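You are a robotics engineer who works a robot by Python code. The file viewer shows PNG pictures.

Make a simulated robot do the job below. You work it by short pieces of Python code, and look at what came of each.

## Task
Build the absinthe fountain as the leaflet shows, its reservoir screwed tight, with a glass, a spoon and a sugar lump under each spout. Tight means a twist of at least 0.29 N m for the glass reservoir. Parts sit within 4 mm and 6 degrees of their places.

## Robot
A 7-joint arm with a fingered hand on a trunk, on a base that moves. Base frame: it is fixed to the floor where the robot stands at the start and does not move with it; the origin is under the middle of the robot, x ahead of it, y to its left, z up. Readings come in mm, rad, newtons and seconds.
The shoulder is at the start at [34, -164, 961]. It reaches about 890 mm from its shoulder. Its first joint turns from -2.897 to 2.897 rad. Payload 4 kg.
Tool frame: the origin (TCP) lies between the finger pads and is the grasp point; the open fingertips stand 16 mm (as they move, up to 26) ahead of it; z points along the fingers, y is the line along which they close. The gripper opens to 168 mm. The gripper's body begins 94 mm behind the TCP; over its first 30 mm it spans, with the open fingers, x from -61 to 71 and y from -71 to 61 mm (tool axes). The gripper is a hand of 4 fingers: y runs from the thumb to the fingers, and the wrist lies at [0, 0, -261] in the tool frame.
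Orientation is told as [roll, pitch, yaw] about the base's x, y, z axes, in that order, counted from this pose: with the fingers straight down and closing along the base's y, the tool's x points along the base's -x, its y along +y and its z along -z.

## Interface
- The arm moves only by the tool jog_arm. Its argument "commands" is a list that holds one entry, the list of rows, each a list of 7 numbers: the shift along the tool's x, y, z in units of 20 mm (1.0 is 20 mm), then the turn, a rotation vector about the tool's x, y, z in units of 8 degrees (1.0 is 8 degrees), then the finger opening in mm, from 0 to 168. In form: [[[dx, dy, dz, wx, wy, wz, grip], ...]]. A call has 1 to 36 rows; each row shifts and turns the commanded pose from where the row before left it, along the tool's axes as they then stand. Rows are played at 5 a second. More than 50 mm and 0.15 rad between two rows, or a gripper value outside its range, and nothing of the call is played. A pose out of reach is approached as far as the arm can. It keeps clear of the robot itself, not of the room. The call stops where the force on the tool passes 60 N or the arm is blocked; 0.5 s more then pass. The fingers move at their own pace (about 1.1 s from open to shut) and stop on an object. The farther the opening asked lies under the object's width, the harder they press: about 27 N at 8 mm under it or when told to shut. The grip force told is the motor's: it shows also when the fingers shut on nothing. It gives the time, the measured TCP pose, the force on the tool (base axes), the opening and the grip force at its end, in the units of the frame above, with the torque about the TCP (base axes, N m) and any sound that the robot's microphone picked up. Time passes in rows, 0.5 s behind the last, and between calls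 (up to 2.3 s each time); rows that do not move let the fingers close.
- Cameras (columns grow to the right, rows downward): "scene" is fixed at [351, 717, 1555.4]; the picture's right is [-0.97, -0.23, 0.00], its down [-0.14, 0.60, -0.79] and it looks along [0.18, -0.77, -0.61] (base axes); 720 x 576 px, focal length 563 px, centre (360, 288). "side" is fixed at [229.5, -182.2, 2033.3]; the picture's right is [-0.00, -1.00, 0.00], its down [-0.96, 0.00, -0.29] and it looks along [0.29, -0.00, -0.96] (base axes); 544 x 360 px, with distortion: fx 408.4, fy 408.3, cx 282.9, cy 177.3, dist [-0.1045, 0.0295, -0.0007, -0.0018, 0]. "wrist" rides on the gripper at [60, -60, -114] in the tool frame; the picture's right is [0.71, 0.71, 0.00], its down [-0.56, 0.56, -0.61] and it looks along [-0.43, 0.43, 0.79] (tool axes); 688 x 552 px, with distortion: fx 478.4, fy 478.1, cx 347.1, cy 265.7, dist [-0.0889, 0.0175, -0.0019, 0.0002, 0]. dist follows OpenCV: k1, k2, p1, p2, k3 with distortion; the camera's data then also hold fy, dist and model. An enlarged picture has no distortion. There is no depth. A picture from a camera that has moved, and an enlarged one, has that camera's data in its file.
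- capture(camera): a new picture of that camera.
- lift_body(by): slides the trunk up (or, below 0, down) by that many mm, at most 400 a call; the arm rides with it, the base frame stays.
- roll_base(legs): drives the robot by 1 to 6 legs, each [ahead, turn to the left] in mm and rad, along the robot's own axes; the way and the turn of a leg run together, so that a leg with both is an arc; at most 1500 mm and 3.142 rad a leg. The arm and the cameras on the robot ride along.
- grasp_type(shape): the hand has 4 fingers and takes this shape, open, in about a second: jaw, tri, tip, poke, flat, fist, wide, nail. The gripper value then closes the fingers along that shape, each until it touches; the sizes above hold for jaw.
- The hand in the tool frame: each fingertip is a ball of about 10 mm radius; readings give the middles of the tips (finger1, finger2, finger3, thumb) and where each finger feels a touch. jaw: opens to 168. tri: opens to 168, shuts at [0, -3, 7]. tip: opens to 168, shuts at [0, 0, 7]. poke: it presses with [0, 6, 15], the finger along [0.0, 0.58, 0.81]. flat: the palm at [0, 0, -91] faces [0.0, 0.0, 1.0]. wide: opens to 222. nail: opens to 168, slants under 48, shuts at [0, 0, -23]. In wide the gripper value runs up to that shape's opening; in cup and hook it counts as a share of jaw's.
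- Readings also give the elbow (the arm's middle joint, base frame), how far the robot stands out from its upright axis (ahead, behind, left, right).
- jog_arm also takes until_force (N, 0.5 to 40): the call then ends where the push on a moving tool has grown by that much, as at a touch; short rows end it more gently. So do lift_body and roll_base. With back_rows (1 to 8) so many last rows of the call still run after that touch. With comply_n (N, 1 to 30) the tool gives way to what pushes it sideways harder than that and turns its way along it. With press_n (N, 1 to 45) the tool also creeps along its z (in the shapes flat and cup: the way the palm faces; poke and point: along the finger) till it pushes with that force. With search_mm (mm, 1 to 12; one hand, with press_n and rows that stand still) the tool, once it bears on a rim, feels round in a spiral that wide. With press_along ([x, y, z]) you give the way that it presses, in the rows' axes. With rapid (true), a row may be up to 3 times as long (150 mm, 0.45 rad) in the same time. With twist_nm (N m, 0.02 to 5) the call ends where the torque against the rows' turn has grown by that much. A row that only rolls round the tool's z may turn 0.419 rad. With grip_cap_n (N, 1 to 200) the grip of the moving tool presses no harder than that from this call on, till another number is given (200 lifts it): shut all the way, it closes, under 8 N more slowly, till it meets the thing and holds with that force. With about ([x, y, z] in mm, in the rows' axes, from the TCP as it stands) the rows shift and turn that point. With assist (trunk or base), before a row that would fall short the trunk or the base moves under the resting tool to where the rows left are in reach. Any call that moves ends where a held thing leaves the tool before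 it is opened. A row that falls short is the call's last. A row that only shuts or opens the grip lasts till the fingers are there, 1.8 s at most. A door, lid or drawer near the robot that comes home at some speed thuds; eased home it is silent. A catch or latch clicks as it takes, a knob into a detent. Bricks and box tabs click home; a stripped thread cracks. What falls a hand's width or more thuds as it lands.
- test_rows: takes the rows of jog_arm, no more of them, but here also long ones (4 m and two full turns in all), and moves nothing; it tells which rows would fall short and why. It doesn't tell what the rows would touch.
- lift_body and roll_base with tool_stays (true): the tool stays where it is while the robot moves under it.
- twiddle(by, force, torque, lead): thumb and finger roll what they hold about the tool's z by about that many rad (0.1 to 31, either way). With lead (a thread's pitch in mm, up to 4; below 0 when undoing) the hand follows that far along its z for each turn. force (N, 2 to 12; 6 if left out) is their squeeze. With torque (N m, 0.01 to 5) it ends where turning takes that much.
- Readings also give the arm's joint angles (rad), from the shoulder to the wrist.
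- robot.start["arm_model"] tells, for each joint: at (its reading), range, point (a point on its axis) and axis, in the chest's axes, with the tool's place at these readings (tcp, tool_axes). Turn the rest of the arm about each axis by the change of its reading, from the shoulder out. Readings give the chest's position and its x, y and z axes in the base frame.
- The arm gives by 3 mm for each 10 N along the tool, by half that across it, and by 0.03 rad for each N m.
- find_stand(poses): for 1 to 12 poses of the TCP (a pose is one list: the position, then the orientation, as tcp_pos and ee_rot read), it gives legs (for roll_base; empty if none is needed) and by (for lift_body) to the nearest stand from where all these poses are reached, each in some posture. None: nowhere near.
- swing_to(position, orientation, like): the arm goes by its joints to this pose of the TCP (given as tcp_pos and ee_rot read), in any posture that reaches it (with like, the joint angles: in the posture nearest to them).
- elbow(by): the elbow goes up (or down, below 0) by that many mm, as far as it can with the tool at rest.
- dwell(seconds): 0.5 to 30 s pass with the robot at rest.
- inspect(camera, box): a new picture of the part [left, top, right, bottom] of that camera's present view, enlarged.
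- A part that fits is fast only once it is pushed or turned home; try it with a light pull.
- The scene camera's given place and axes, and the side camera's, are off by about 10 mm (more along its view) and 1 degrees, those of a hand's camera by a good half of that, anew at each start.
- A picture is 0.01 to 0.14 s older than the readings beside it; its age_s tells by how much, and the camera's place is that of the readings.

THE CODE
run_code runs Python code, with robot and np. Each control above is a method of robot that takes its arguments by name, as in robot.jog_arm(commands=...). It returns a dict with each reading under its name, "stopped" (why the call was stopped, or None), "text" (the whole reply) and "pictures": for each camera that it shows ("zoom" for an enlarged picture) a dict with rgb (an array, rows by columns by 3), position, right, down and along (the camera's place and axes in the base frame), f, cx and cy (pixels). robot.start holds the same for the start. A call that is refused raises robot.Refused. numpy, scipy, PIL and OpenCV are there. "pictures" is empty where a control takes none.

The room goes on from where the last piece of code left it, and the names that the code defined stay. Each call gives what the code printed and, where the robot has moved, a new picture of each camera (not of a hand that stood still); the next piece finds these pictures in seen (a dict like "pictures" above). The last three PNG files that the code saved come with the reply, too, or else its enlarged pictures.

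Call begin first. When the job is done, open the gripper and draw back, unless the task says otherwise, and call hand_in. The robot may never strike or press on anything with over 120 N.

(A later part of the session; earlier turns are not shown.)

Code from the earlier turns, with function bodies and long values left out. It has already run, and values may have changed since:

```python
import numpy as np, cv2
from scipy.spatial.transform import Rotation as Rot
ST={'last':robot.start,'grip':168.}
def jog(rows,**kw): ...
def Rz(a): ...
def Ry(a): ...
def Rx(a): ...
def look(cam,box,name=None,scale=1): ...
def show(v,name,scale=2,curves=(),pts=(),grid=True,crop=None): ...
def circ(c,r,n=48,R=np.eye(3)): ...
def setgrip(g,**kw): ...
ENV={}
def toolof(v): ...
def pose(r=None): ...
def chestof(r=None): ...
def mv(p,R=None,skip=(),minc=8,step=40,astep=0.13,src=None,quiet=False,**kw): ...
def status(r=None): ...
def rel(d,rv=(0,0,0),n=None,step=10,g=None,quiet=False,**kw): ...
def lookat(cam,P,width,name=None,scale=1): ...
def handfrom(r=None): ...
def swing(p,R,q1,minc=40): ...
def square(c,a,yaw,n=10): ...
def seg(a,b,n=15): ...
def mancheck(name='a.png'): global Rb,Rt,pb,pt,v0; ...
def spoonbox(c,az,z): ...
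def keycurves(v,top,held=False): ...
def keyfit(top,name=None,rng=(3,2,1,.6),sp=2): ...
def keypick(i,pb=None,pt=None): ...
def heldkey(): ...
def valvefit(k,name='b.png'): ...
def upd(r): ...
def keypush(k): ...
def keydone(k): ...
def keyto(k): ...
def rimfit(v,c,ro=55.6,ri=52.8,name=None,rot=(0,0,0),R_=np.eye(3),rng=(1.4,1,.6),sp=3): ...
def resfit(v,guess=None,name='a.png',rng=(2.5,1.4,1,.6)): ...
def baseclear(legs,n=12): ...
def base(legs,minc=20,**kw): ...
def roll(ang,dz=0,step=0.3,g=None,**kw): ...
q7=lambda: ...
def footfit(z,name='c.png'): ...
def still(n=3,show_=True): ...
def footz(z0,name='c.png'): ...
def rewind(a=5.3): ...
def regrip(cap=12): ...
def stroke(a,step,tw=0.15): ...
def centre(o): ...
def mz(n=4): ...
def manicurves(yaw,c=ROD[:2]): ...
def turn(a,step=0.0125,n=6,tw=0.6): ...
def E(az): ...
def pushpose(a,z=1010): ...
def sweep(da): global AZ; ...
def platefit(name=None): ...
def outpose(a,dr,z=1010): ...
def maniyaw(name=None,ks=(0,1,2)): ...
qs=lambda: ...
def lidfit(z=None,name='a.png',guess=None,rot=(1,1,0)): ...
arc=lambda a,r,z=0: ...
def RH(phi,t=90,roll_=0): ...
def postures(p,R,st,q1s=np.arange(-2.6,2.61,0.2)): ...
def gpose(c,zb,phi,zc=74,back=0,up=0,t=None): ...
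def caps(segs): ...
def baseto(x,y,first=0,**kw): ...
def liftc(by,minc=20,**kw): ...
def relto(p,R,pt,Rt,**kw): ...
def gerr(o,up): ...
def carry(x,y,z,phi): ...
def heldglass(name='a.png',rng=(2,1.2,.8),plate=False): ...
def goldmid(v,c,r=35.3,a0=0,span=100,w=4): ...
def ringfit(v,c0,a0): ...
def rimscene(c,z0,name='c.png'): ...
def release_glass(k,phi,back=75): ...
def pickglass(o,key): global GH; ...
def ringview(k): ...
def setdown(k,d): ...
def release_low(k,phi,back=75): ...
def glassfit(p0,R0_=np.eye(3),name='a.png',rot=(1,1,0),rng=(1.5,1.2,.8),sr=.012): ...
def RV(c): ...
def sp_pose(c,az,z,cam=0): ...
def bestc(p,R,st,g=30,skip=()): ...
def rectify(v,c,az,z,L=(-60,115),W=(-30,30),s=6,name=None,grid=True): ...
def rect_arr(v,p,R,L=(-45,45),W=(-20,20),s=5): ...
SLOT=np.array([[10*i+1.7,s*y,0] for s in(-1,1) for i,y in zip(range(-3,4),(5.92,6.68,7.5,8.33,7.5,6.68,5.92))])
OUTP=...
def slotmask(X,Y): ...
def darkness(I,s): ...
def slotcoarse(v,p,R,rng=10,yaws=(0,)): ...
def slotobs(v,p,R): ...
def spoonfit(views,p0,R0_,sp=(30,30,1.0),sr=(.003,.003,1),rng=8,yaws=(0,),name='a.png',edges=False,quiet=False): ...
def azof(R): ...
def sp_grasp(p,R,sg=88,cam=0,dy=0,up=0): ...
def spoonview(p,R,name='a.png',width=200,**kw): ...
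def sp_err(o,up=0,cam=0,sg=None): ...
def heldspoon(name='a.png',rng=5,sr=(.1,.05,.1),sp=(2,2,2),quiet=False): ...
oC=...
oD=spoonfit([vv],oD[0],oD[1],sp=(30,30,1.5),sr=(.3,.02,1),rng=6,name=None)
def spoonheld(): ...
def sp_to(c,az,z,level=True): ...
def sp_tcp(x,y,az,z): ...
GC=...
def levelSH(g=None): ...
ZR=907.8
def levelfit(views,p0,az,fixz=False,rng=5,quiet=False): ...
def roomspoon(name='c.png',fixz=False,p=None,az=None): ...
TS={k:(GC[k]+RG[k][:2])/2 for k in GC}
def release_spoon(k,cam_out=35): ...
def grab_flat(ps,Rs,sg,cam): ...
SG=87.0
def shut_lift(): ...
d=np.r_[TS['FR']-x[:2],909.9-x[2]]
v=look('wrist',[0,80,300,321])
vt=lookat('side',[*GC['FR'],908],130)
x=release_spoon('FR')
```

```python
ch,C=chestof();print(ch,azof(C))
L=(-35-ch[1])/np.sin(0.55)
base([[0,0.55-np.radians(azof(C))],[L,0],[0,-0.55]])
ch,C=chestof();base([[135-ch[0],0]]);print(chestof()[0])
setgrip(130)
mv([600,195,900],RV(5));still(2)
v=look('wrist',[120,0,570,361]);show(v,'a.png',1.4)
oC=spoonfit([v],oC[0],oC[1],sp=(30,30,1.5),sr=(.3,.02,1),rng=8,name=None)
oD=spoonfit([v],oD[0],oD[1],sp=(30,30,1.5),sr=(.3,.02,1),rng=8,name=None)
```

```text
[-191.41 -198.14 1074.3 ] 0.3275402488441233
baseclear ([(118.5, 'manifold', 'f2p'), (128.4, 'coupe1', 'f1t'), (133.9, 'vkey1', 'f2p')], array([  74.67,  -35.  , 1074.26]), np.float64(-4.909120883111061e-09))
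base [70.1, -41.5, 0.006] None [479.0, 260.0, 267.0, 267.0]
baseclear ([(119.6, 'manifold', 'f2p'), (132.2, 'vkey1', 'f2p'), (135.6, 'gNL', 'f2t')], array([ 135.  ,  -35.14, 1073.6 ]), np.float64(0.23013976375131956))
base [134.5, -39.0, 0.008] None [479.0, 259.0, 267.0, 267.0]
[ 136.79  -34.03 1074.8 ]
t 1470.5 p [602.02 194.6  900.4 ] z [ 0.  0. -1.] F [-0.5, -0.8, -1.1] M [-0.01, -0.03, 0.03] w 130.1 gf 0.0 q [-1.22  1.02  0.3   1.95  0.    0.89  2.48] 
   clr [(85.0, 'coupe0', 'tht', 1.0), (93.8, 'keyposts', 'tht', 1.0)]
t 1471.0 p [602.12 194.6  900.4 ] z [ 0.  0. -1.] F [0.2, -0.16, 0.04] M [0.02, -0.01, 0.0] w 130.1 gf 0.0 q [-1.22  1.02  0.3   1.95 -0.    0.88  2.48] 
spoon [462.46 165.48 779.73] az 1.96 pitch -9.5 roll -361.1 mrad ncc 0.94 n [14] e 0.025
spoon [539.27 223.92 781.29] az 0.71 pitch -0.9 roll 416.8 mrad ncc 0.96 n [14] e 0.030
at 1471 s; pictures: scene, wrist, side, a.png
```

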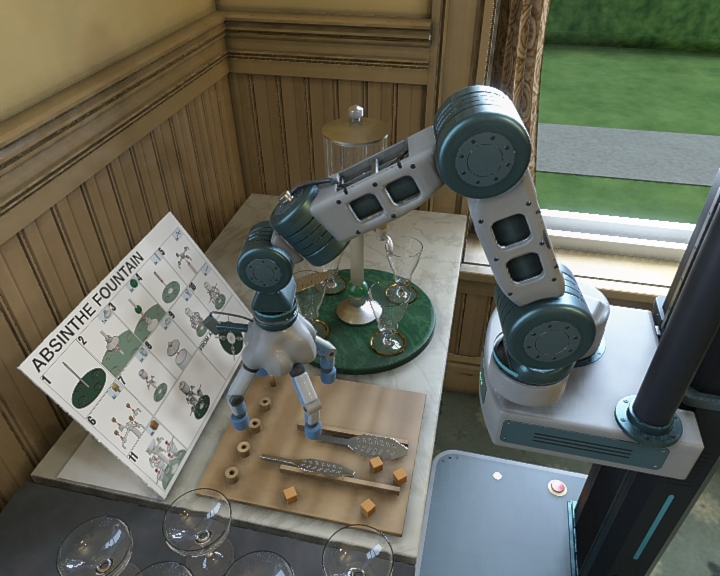

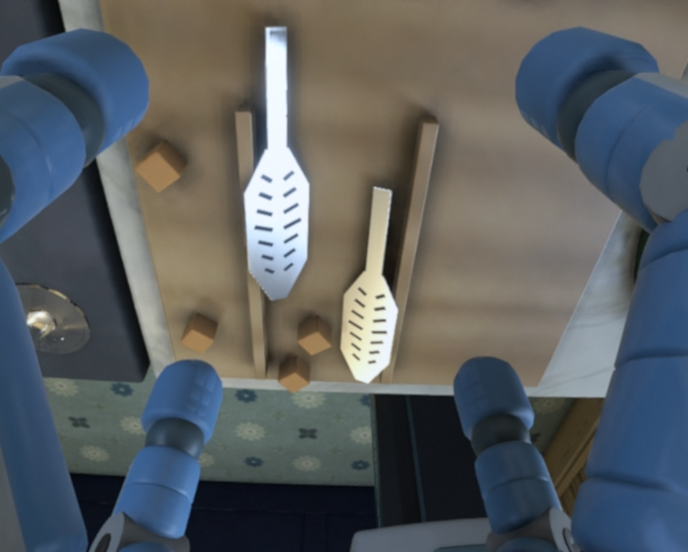

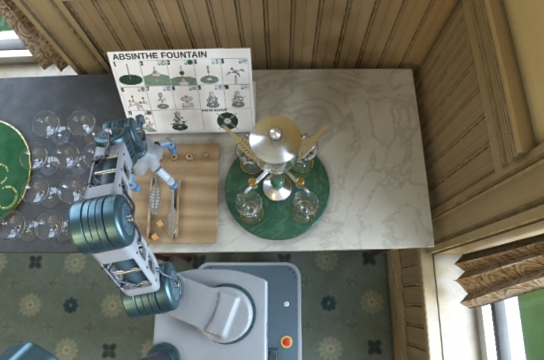

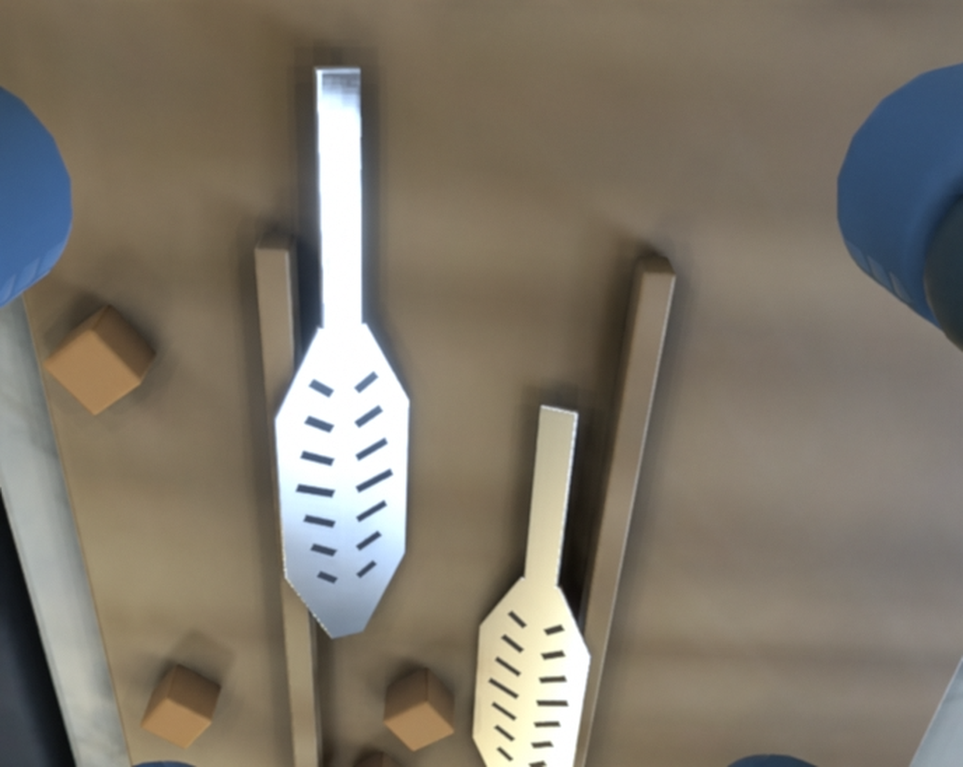

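```python
setgrip(8)
pp=oD[0]+E(azof(oD[1]))*8+[0,-10,0]
mv([pp[0],pp[1],830],RV(1),quiet=True)
v=look('wrist',[200,110,480,335]);pt,Rt=toolof(v);print(pt,ST['last']['fingertips'])
rel(np.array([pp[0],pp[1],804])-pt,step=5,until_force=2,quiet=True)
rel([0,0,-12],step=0.7,until_force=1.2,quiet=True);still(2)
vs=lookat('scene',[545,215,785],200);show(vs,'c.png',1.2)
```

```text
[546.46 214.39 830.21] [[12.6, 0.8, 6.8], [0.6, 14.5, 6.5], [-14.4, -0.2, 6.6], [0.1, -14.2, 6.8]]
t 1478.8 p [546.73 215.23 798.8 ] z [-0. -0. -1.] F [0.4, -0.6, 1.2] M [-0.05, -0.04, -0.02] w 8.1 gf 0.0 q [-1.32  1.05  0.48  2.15 -0.    0.52  2.61] STOP: stopped in row 10: the force on the tool changed by as much as was asked; the commanded pose now lies on the row's line, as far along as the tool got
    touch : [None, None, [-14.4, -6.3, 18.1], [-4.8, -13.8, 17.4]]
    stopped in row 10 : the force on the tool changed by as much as was asked; the commanded pose now lies on the row's line, as far along as the tool got
t 1479.2 p [546.73 215.23 798.8 ] z [-0. -0. -1.] F [0.24, 0.16, 0.68] M [-0.01, 0.01, 0.0] w 8.1 gf 0.1 q [-1.32  1.05  0.48  2.15 -0.    0.52  2.61] 
    touch : [None, None, [-14.0, -5.6, 18.3], [-4.5, -12.6, 16.5]]
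at 1479 s; pictures: scene, wrist, side, c.png
```

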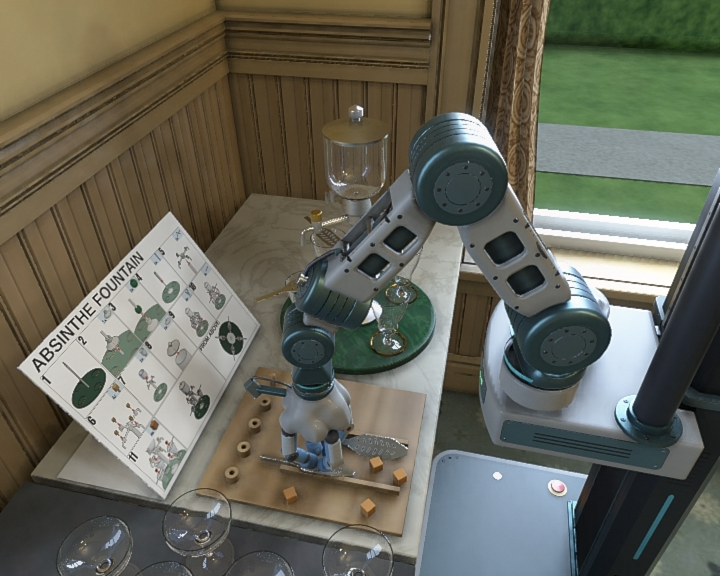

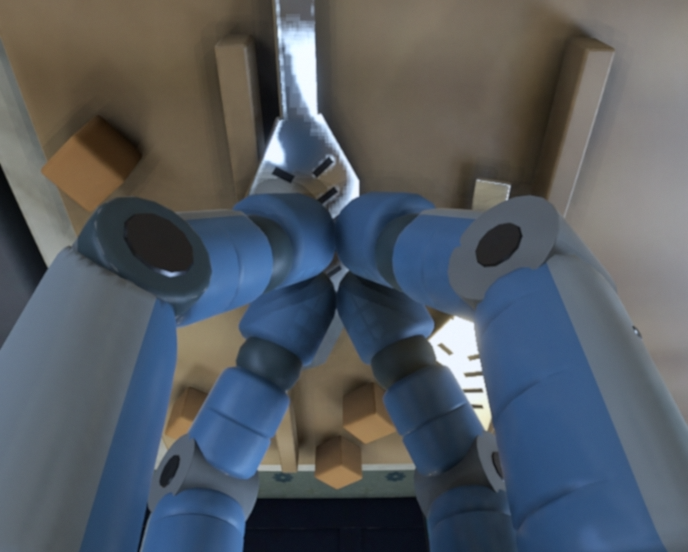

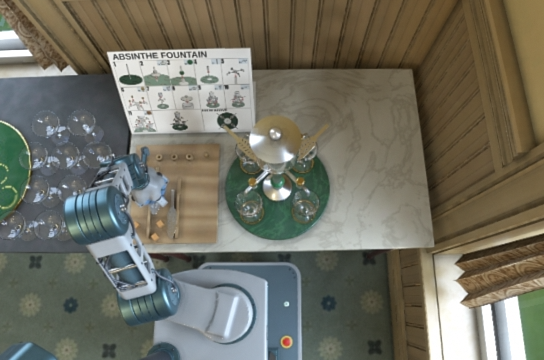

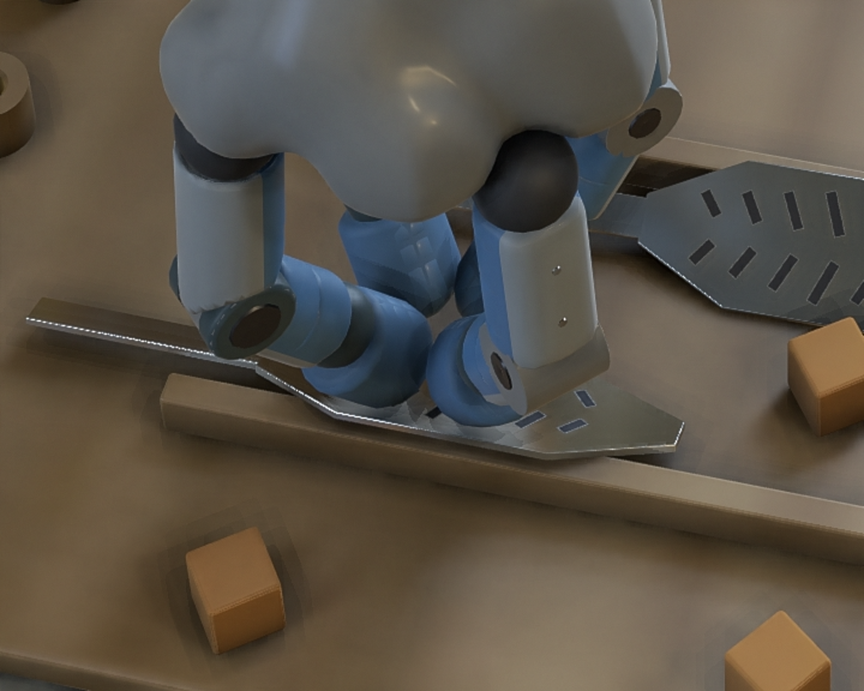

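```python
rel([0,-14,0],n=20,press_n=2);jog([[0,0,0,0,0,0,ST['grip']]]*8,press_n=2);status()
rel([0,0,14],step=4,quiet=True);still(2)
assert not ST['last'].get('touch')
mv([620,205,850],RV(1),quiet=True);setgrip(80);still(2,False)
v=look('wrist',[120,30,570,391])
oD=spoonfit([v],[539,210,773.5],Rz(.7),sp=(30,30,1.5),sr=(.1,.02,1),rng=10,yaws=(-6,-3,0,3,6))
```

```text
t 1483.5 p [548.02 201.33 793.1 ] z [-0.  0. -1.] F [-0.5, 0.7, 0.3] M [0.01, -0.01, 0.04] w 7.9 gf 0.1 q [-1.3   1.07  0.48  2.18 -0.    0.49  2.57] 
t 1485.3 p [545.92 201.23 793.3 ] z [-0.  0. -1.] F [-0.05, -0.13, 1.82] M [0.03, 0.01, 0.02] w 8.0 gf 0.2 q [-1.3   1.07  0.48  2.18 -0.    0.48  2.57] 
    touch : [None, None, [-14.1, -5.9, 18.0], [-6.2, -14.3, 18.1]]
t 1486.9 p [547.12 199.33 806.8 ] z [-0. -0. -1.] F [0.02, 0.06, 0.22] M [0.0, -0.01, 0.02] w 7.9 gf 0.2 q [-1.3   1.07  0.44  2.18 -0.    0.53  2.57] 
Traceback (most recent call last):
  File "code239", line 4, in <module>
    mv([620,205,850],RV(1),quiet=True);setgrip(80);still(2,False)
    ~~^^^^^^^^^^^^^^^^^^^^^^^^^^^^^^^^
  File "code32", line 22, in mv
    if c[0][0]<minc: raise RuntimeError('clearance %s'%c)
                     ^^^^^^^^^^^^^^^^^^^^^^^^^^^^^^^^^^^^
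RuntimeError: clearance [(6.8, 'spD', 'tht', 0.12), (8.4, 'spC', 'f1t', 0.12), (20.5, 'rail1', 'tht', 0.12), (22.3, 'board', 'tht', 0.12)]
at 1487 s; pictures: scene, wrist, side
```

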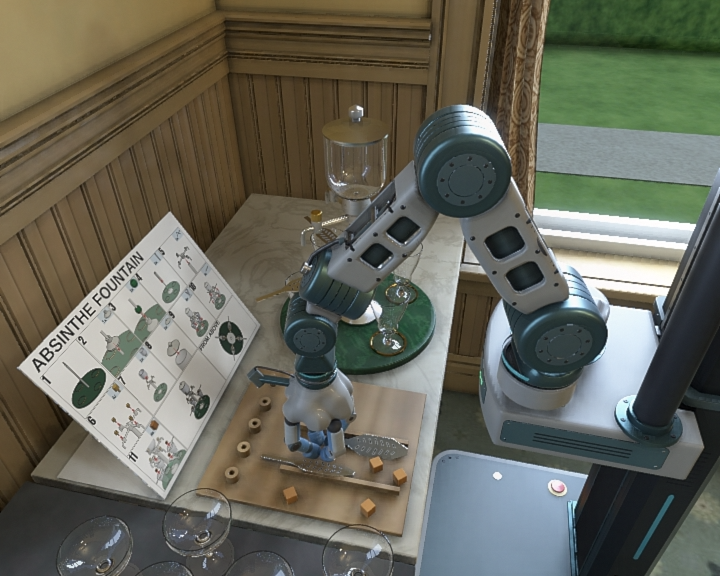

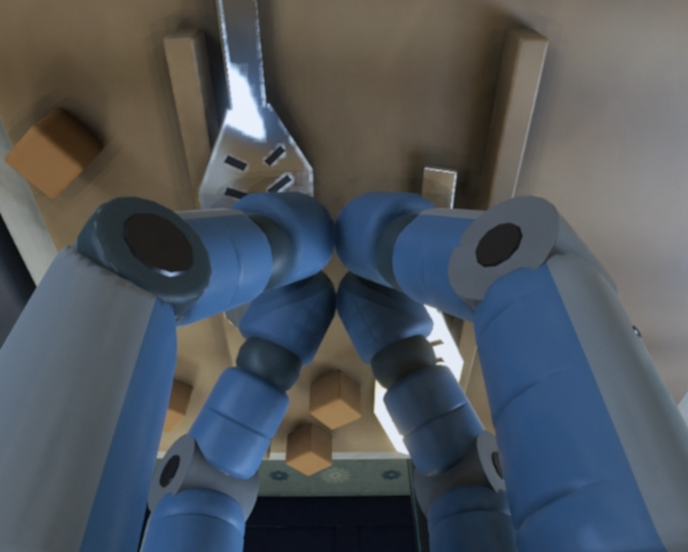

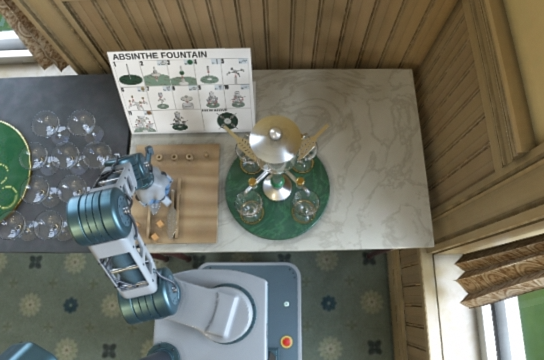

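```python
rel([0,0,25],step=12,quiet=True)
mv([620,215,850],RV(1),quiet=True);setgrip(80);still(2,False)
v=look('wrist',[120,30,570,391])
oD=spoonfit([v],oD[0],oD[1],sp=(30,30,1.5),sr=(.3,.02,1),rng=8,yaws=(-3,0,3))
```

```text
spoon [540.38 223.57 781.98] az 0.99 pitch 5.8 roll 411.0 mrad ncc 0.91 n [14] e 0.029
at 1490 s; pictures: scene, wrist, side, a.png
```

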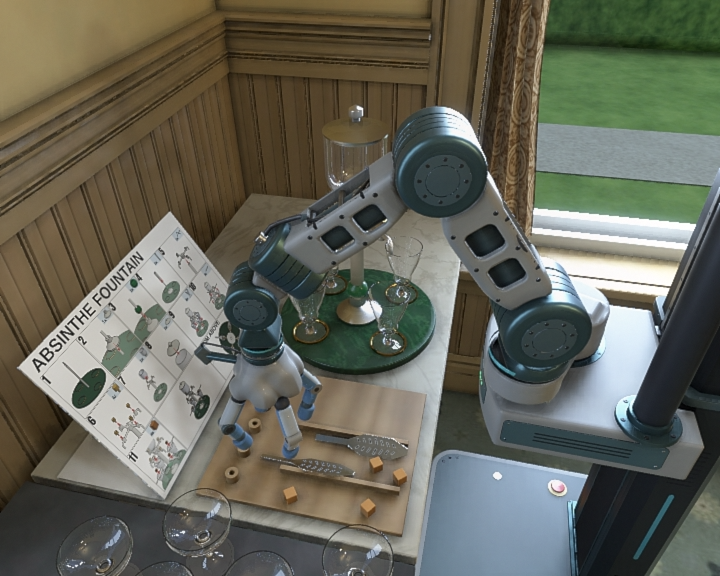

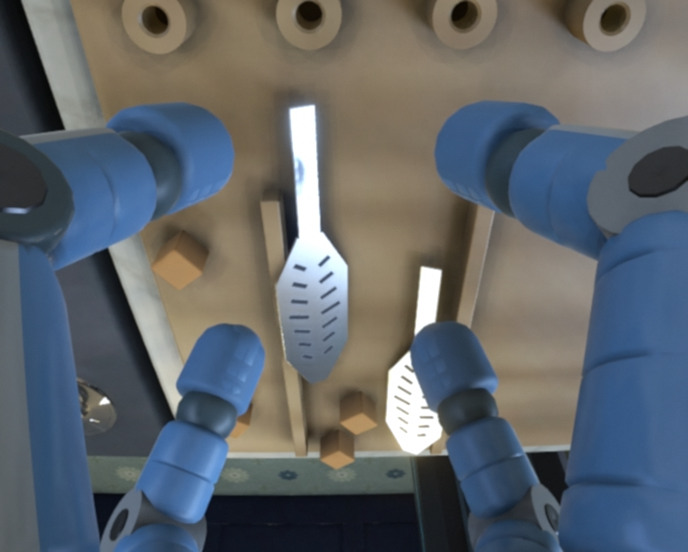

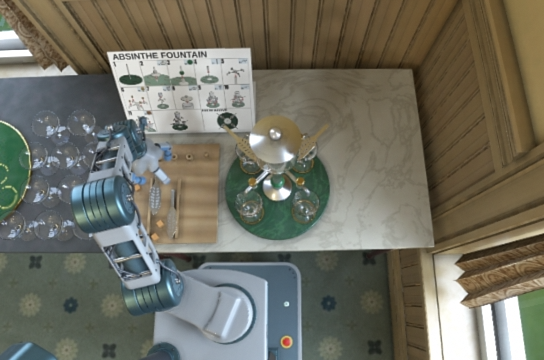

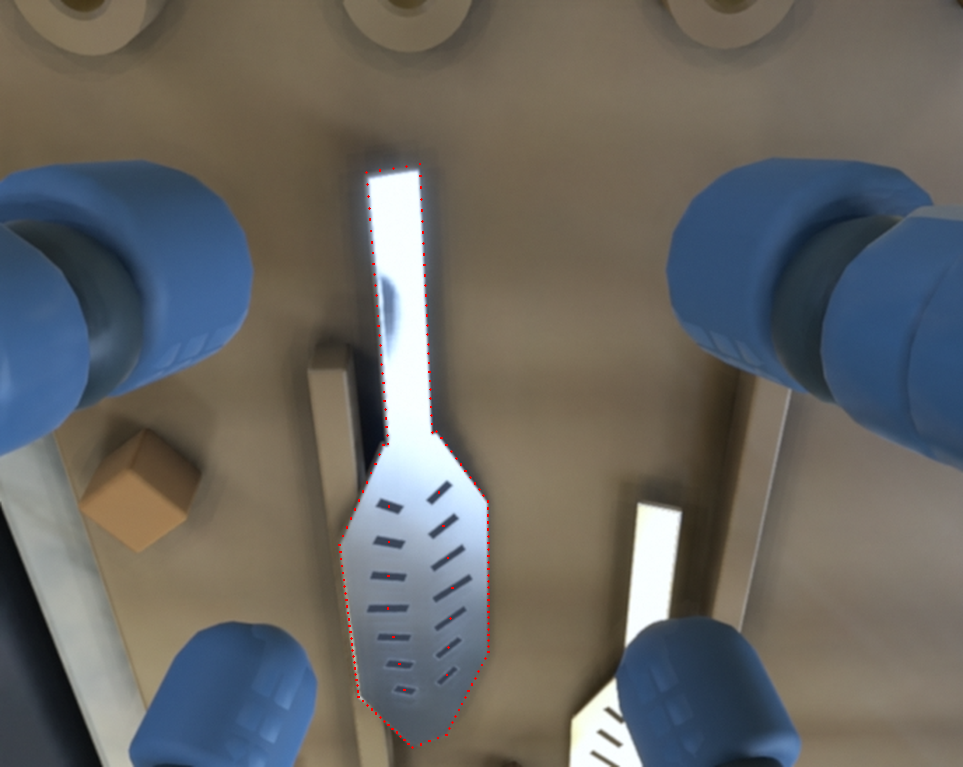

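```python
def sp_tilt(ps,Rs,sg=87.,up=0,cam=0): return ps+Rs[:,0]*sg+Rs[:,2]*(15.5+up),Rs@RV(cam)
def tview(ps,Rs,name='a.png'): return spoonview(ps,Rs,name=name,sp=(30,30,5),sr=(.01,.005,1),rng=4)
def terr(o,up=0,sg=87.):
    p,R=sp_tilt(o[0],o[1],sg,up);return p-o[2],Rot.from_matrix(R@o[3].T).as_rotvec()
RD_=Rz(.9)@Rx(24.4);pD_=oD[0]
setgrip(26)
mv(*sp_tilt(pD_,RD_,up=55),quiet=True)
mv(*sp_tilt(pD_,RD_,up=22),step=12,minc=3);still(2)
o=tview(pD_,RD_);print(terr(o,22),ST['last']['fingertips'])
```

```text
t 1494.5 p [629.13 208.28 815.7 ] z [-0.01  0.41 -0.91] F [0.6, 0.7, 0.1] M [0.0, 0.0, 0.01] w 25.7 gf 0.1 q [-0.99  1.11  0.58  2.04 -0.5   0.53  2.47] 
   clr [(7.1, 'spD', 'f2t', 1.0), (20.1, 'keyposts', 'f1t', 1.0)]
t 1495.0 p [628.93 208.18 816.  ] z [-0.01  0.41 -0.91] F [-0.37, 0.12, 0.09] M [0.01, -0.01, 0.03] w 25.7 gf 0.1 q [-0.99  1.11  0.57  2.04 -0.5   0.53  2.47] 
spoon [539.07 223.61 779.79] az 1.11 pitch -1.8 roll 413.5 mrad ncc 0.85 n [13] e 0.020
(array([-0.86,  0.45, -1.87]), array([-0.,  0., -0.])) [[22.4, 0.0, 6.6], [-1.2, 21.6, 6.9], [-21.4, 0.7, 5.8], [-0.2, -21.5, 6.8]]
at 1495 s; pictures: scene, wrist, side, a.png
```

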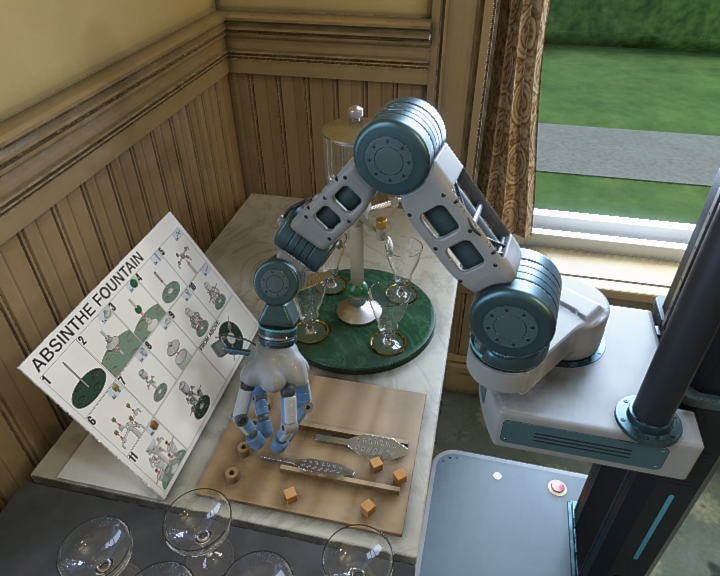

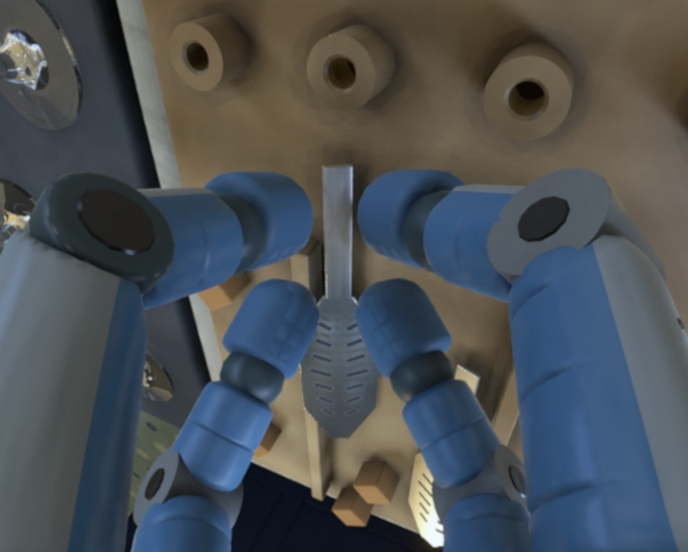

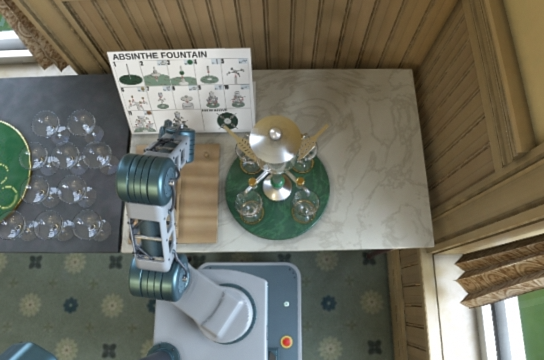

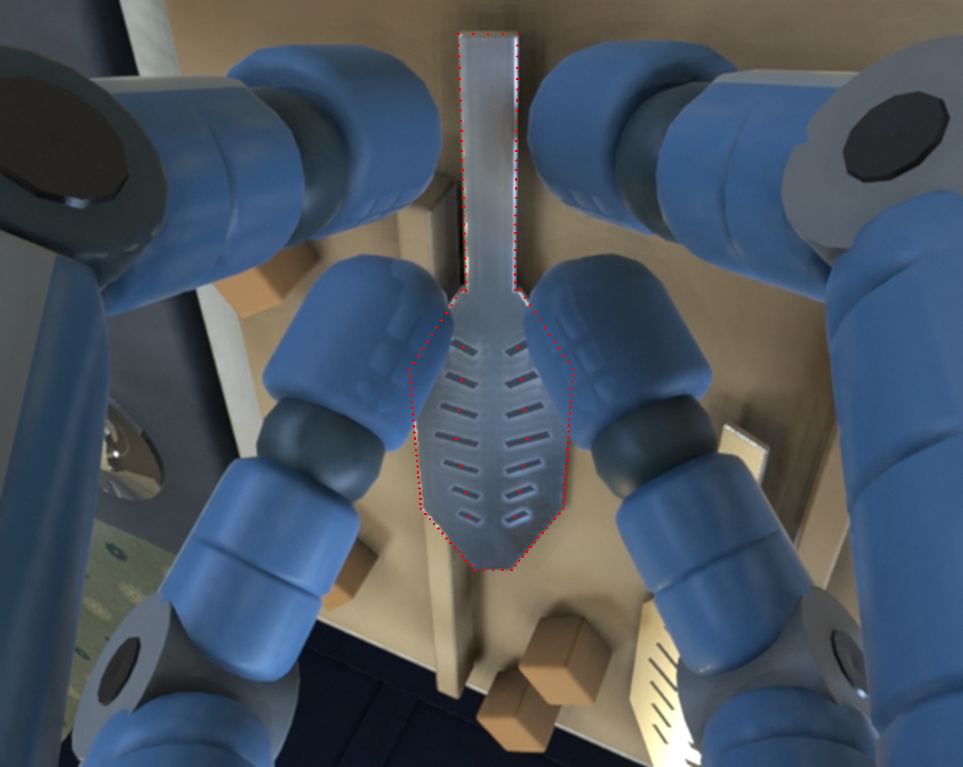

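```python
d,rv=terr(o,5);rel(d,rv,step=4,quiet=True,until_force=2);still(2,False)
o=tview(o[0],o[1],None);d,rv=terr(o,-1.2);print(d,rv*1000)
rel(d,step=0.8,quiet=True,until_force=1.5);still(2)
o=tview(o[0],o[1]);print(terr(o,0),'top in tool',o[3].T@(o[0]+o[1][:,0]*SG-o[2]))
```

```text
spoon [540.11 223.02 781.74] az 0.97 pitch -1.0 roll 411.5 mrad ncc 0.84 n [13] e 0.040
[ 0.55  1.99 -5.55] [-3.37  0.4   4.68]
t 1499.4 p [627.43 217.99 795.  ] z [-0.    0.41 -0.91] F [-0.5, 0.8, 0.8] M [0.01, 0.02, -0.01] w 25.7 gf 0.0 q [-1.    1.09  0.64  2.03 -0.48  0.46  2.48] STOP: stopped in row 8: the force on the tool changed by as much as was asked; the commanded pose now lies on the row's line, as far along as the tool got
    touch : [[23.0, 6.0, 18.4], None, None, None]
    stopped in row 8 : the force on the tool changed by as much as was asked; the commanded pose now lies on the row's line, as far along as the tool got
t 1499.8 p [627.43 217.99 795.  ] z [-0.    0.41 -0.91] F [0.21, -0.15, 0.18] M [0.01, 0.01, 0.03] w 25.7 gf 0.1 q [-1.    1.09  0.64  2.03 -0.48  0.46  2.48] 
    touch : [[22.5, 6.0, 17.5], None, None, None]
spoon [540.33 223.38 780.29] az 0.94 pitch 2.0 roll 411.7 mrad ncc 0.79 n [14] e 0.033
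(array([ 0.29, -0.14, -0.08]), array([-0.,  0.,  0.])) top in tool [ 0.33 -0.02 15.52]
at 1500 s; pictures: scene, wrist, side, a.png
```

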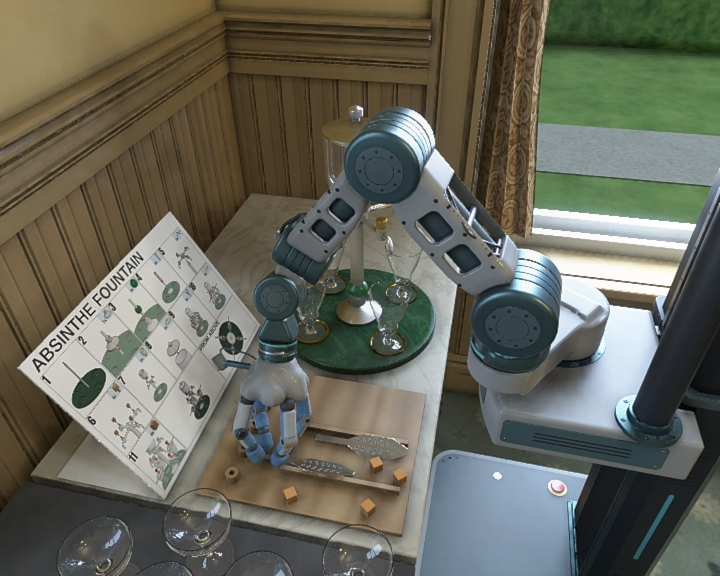

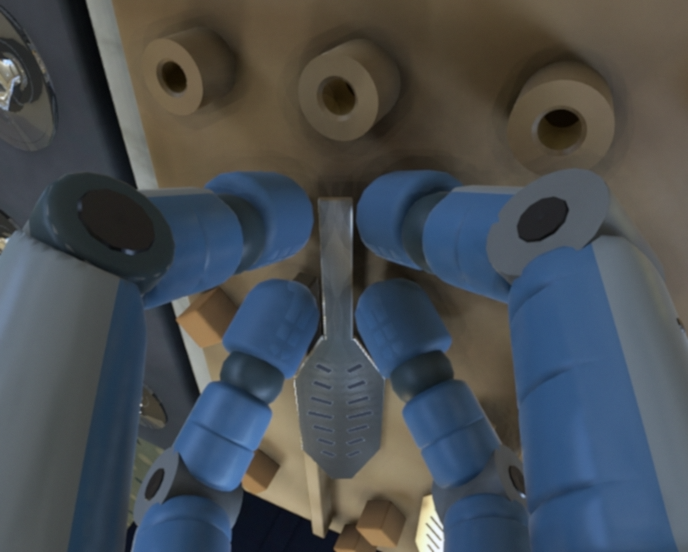

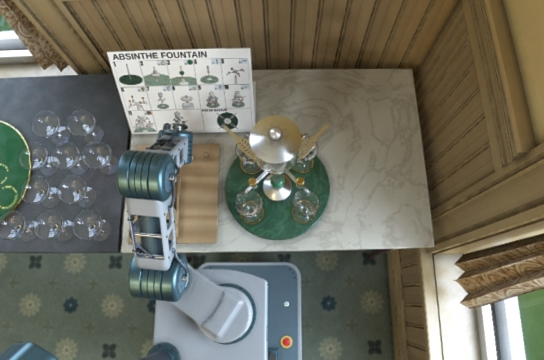

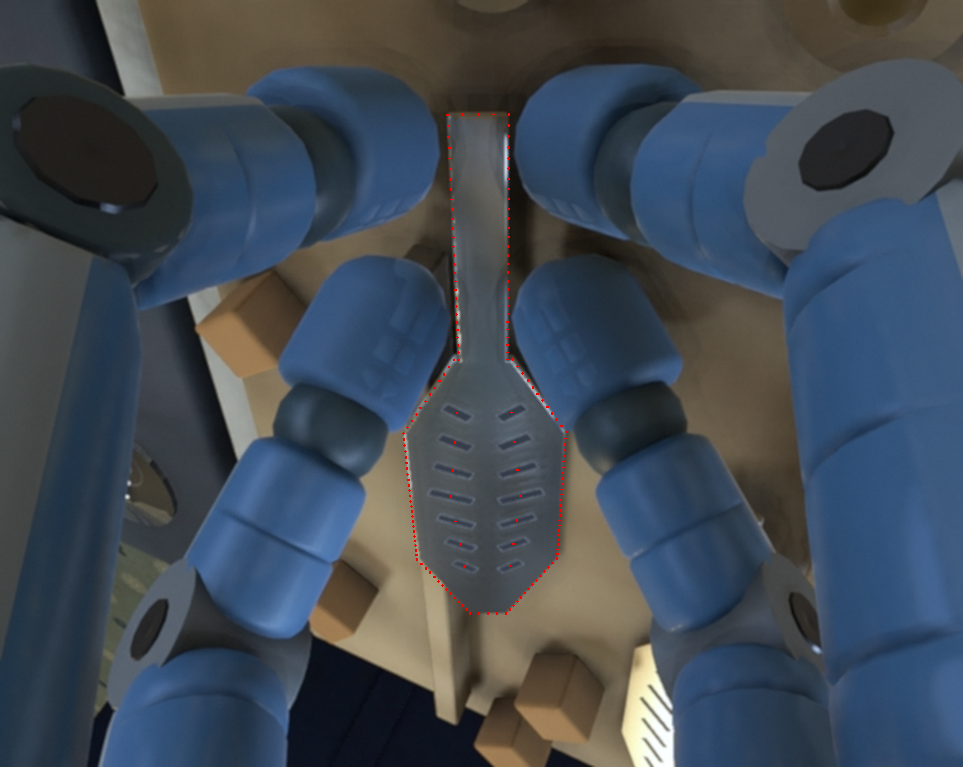

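```python
SH=[o[3].T@(o[0]-o[2]),o[3].T@o[1]]
setgrip(19);rel(o[3][:,2]*1.2,step=.6,quiet=True,until_force=1.5)
setgrip(0,grip_cap_n=5);still(8);print(ST['last']['fingertips'])
h=heldspoon('b.png')
rel([0,-4,20],step=7,quiet=True);still(3)
v=lookat('wrist',h[0]+h[1][:,0]*25,190);pt,Rt=toolof(v)
print('if held',slotcoarse(v,pt+Rt@SH[0],Rt@SH[1],4)[0],'if left',slotcoarse(v,h[0],h[1],4)[0])
h=heldspoon('a.png');vs=lookat('scene',[570,220,795],220);show(vs,'c.png',1.2)
```

```text
t 1502.3 p [628.33 217.19 793.3 ] z [-0.    0.41 -0.91] F [-0.3, -0.9, 1.0] M [-0.01, 0.03, 0.0] w 18.1 gf 0.0 q [-1.    1.09  0.64  2.03 -0.48  0.46  2.48] STOP: stopped in row 2: the force on the tool changed by as much as was asked; the commanded pose now lies on the row's line, as far along as the tool got
    touch : [None, [5.3, 18.5, 17.9], None, None]
    stopped in row 2 : the force on the tool changed by as much as was asked; the commanded pose now lies on the row's line, as far along as the tool got
t 1505.2 p [628.43 217.29 793.1 ] z [-0.    0.41 -0.91] F [0.04, 0.02, 0.13] M [-0.02, -0.01, 0.03] w 1.0 gf 4.6 q [-1.    1.09  0.64  2.03 -0.48  0.46  2.48] 
    touch : [[10.8, -4.5, 16.0], [-4.2, 10.0, 14.5], [-8.9, 2.8, 12.7], [2.9, -9.9, 14.5]]
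[[11.9, 0.2, 6.9], [-0.5, 12.3, 8.1], [-11.3, 0.0, 7.7], [-0.7, -11.9, 7.7]]
held spoon [537.93 227.56 773.53] az -2.42 pitch -4.6 roll 436.8 ncc 0.22 n 10 e 0.440 grip pt in tool [ 1.07  4.11 20.66] tcp [627.06 218.69 793.45]
t 1507.0 p [627.83 214.59 813.9 ] z [-0.01  0.41 -0.91] F [-0.33, 0.17, 0.1] M [-0.02, 0.0, 0.03] w 1.0 gf 5.0 q [-0.99  1.09  0.58  2.04 -0.49  0.52  2.5 ] 
    touch : [[11.1, -4.5, 15.6], [-4.1, 10.8, 13.5], [-9.3, 2.7, 12.7], [2.3, -9.5, 15.5]]
if held 0.19253199 if left 0.1205748
held spoon [535.83 224.24 794.22] az -2.67 pitch -8.5 roll 414.0 ncc 0.22 n 11 e 0.371 grip pt in tool [ 1.04  4.46 20.43] tcp [625.34 215.32 813.67]
at 1507 s; pictures: scene, wrist, side, b.png, a.png, c.png
```

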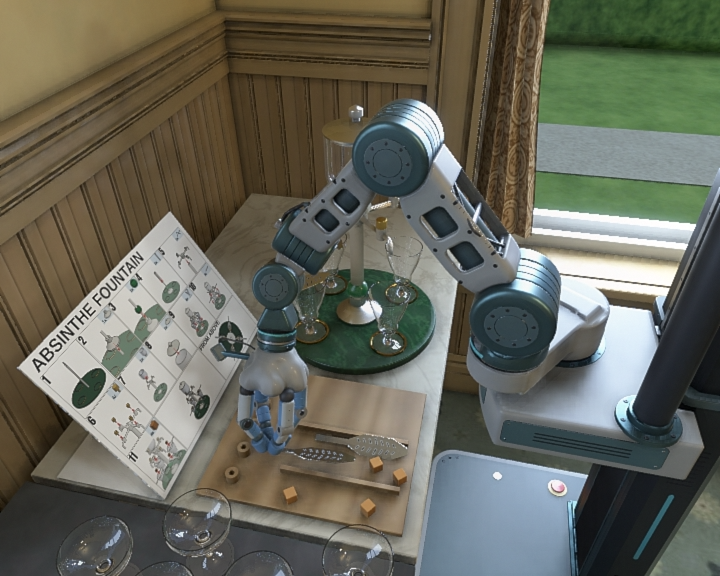

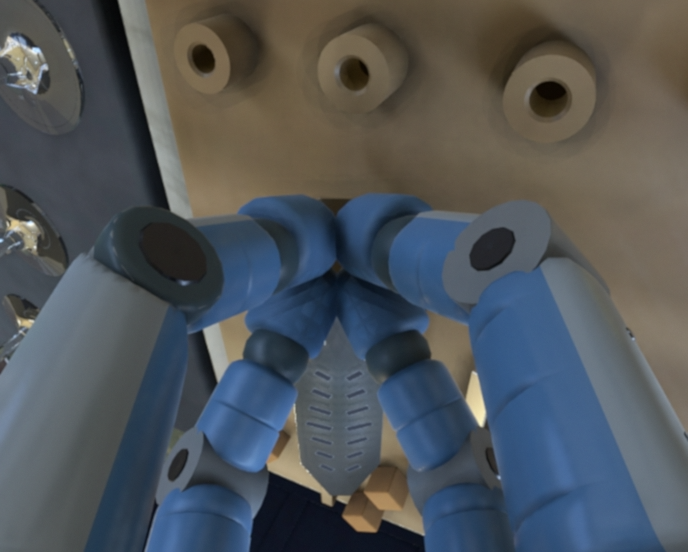

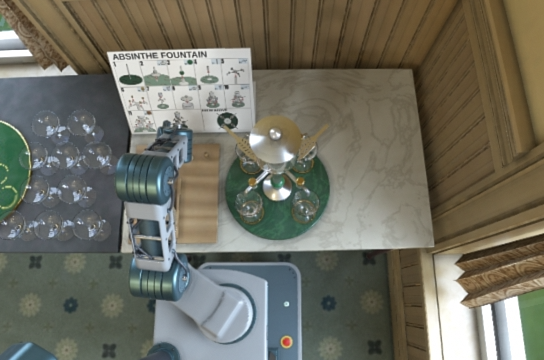

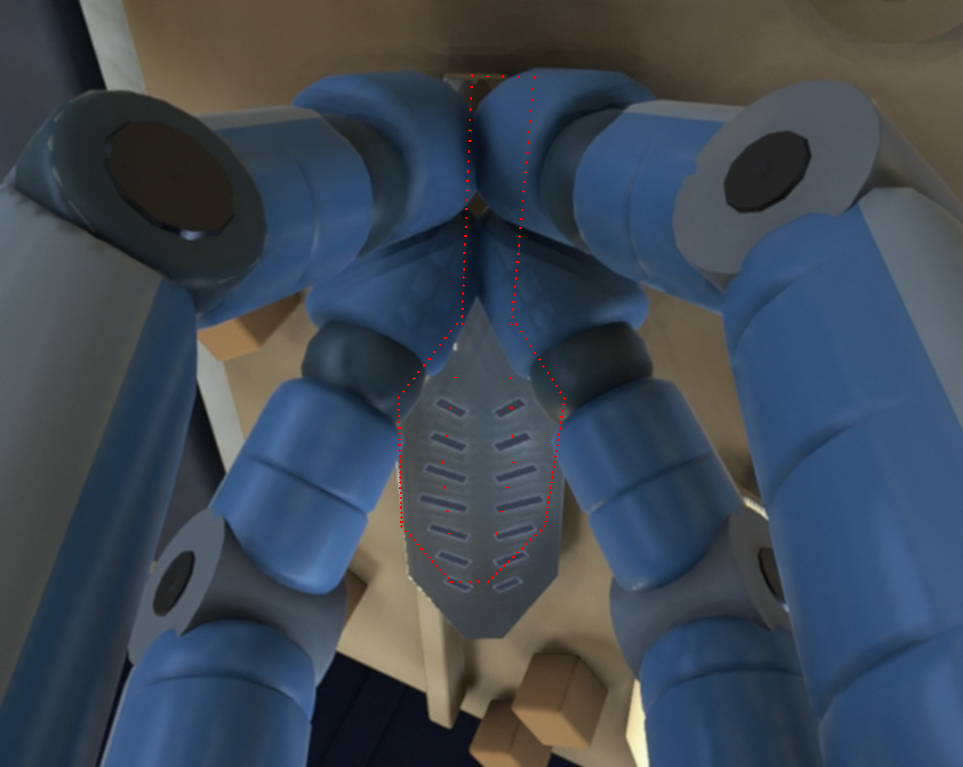

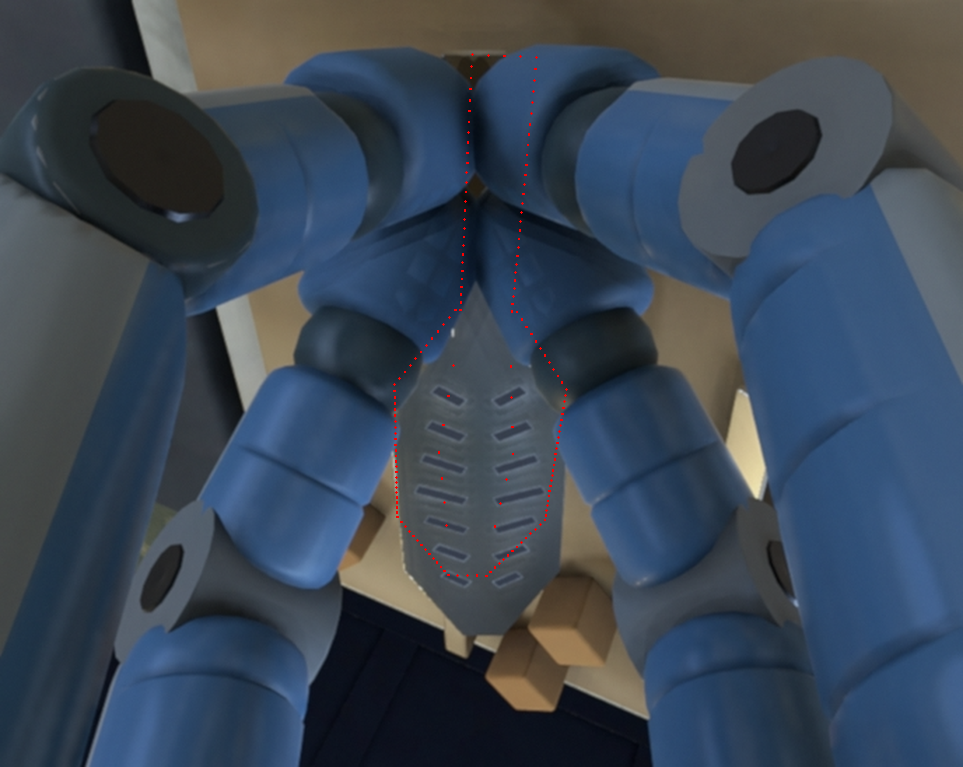

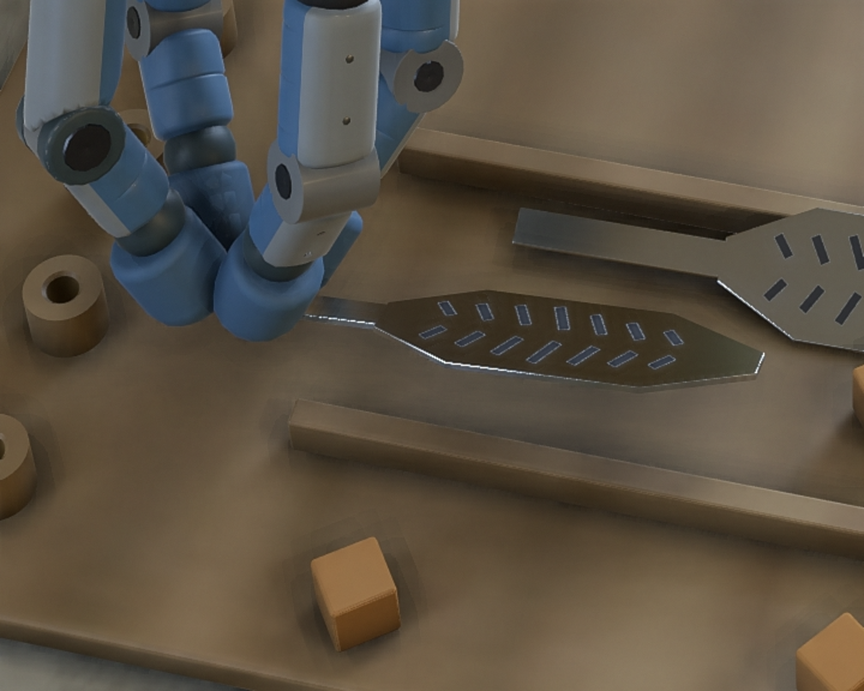

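```python
def refit_held(R_t,g_t,pits=np.arange(-10,10.1,1.5),name='a.png'):
    pt,Rt=pose();v=lookat('wrist',pt+Rt@(g_t-R_t[:,0]*60),200);pt,Rt=toolof(v);b=None
    for pit in pits:
        Rr=Rt@R_t@Ry(pit);sc,p_,R_=slotcoarse(v,pt+Rt@g_t-Rr[:,0]*SG,Rr,2,(-1.5,0,1.5))
        if b is None or sc>b[0]: b=(sc,p_,R_,pit)
    print('ncc',b[0],'pitch deg',b[3]);SH[0]=Rt.T@(b[1]-pt);SH[1]=Rt.T@b[2]
    return heldspoon(name,sp=(.7,.7,.7))
h=refit_held(RV(0).T,np.array([0.3,0,14.0]))
print(Rot.from_matrix(RV(0)@SH[1]).as_rotvec()*57.3)
```

```text
ncc 0.8675865 pitch deg 3.5
held spoon [538.81 218.02 805.47] az 2.20 pitch -63.9 roll 401.7 ncc 0.86 n 14 e 0.036 grip pt in tool [ 0.42 -0.14 15.02] tcp [625.34 215.32 813.67]
[-0.72  3.61 -0.01]
at 1507 s; pictures: a.png
```

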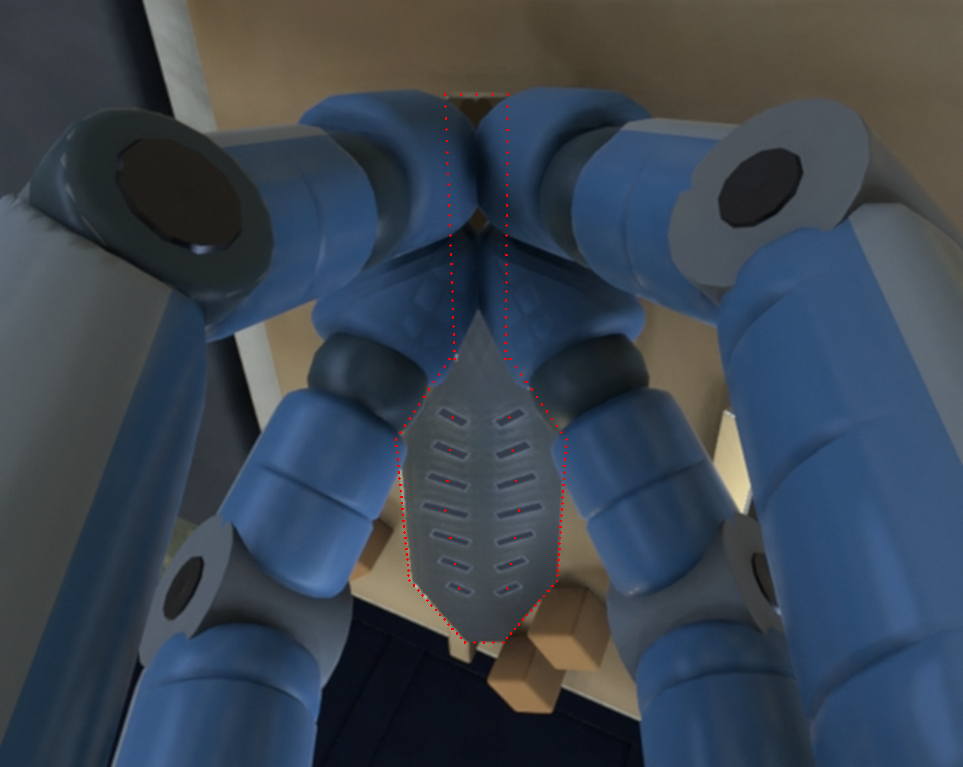

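```python
ENV.pop('spD');spoonheld();SH0=[a.copy() for a in SH]
p,R=pose();mv(p+[0,-10,45],step=15,quiet=True)
mv(*sp_tcp(600,170,20,850),step=20,astep=.08,quiet=True)
mv(*sp_tcp(540,150,100,860),step=20,astep=.1,quiet=True)
mv(*sp_tcp(450,110,175,860),step=20,astep=.1);still(2)
h=heldspoon('a.png',sp=(.7,.7,.7));print(Rot.from_matrix(RV(0)@SH[1]).as_rotvec()*57.3,SH[0],SH0[0])
x=roomspoon();pt,Rt=pose();print('by arm',pt+Rt@SH[0],azof(Rt@SH[1]))
```

```text
t 1516.8 p [449.67 109.69 875.7 ] z [-0.06 -0.01 -1.  ] F [-0.6, 1.6, -0.3] M [-0.01, 0.01, -0.02] w 1.0 gf 5.2 q [-1.47  1.54  0.04  2.42  0.02  0.74 -0.78] 
    touch : [None, [-2.3, 9.0, 12.3], None, None]
   clr [(65.4, 'spC', 'held', 0.06), (69.0, 'rail2', 'held', 0.24)]
t 1517.4 p [449.87 109.59 875.4 ] z [-0.06 -0.01 -1.  ] F [-0.05, -0.22, 0.07] M [0.02, -0.01, 0.01] w 1.0 gf 5.1 q [-1.47  1.54  0.04  2.42  0.02  0.74 -0.78] 
    touch : [None, [-1.9, 8.2, 11.9], None, None]
held spoon [533.77 101.64 856.21] az 176.84 pitch 59.6 roll -43.3 ncc 0.21 n 10 e 0.472 grip pt in tool [-1.27 -1.96 14.49] tcp [448.69 108.79 875.79]
[-3.24  0.26  1.66] [-60.98  61.3   14.02] [-61.01  61.23   9.55]
   weak scene 0.15629601
    side at z0 [534.49 102.77 176.65] n 8 ncc 0.67
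level fit [534.05 102.15 857.34 177.16]
by arm [534.97 102.43 855.91] 176.86290882842243
at 1517 s; pictures: scene, wrist, side, a.png, c.png
```

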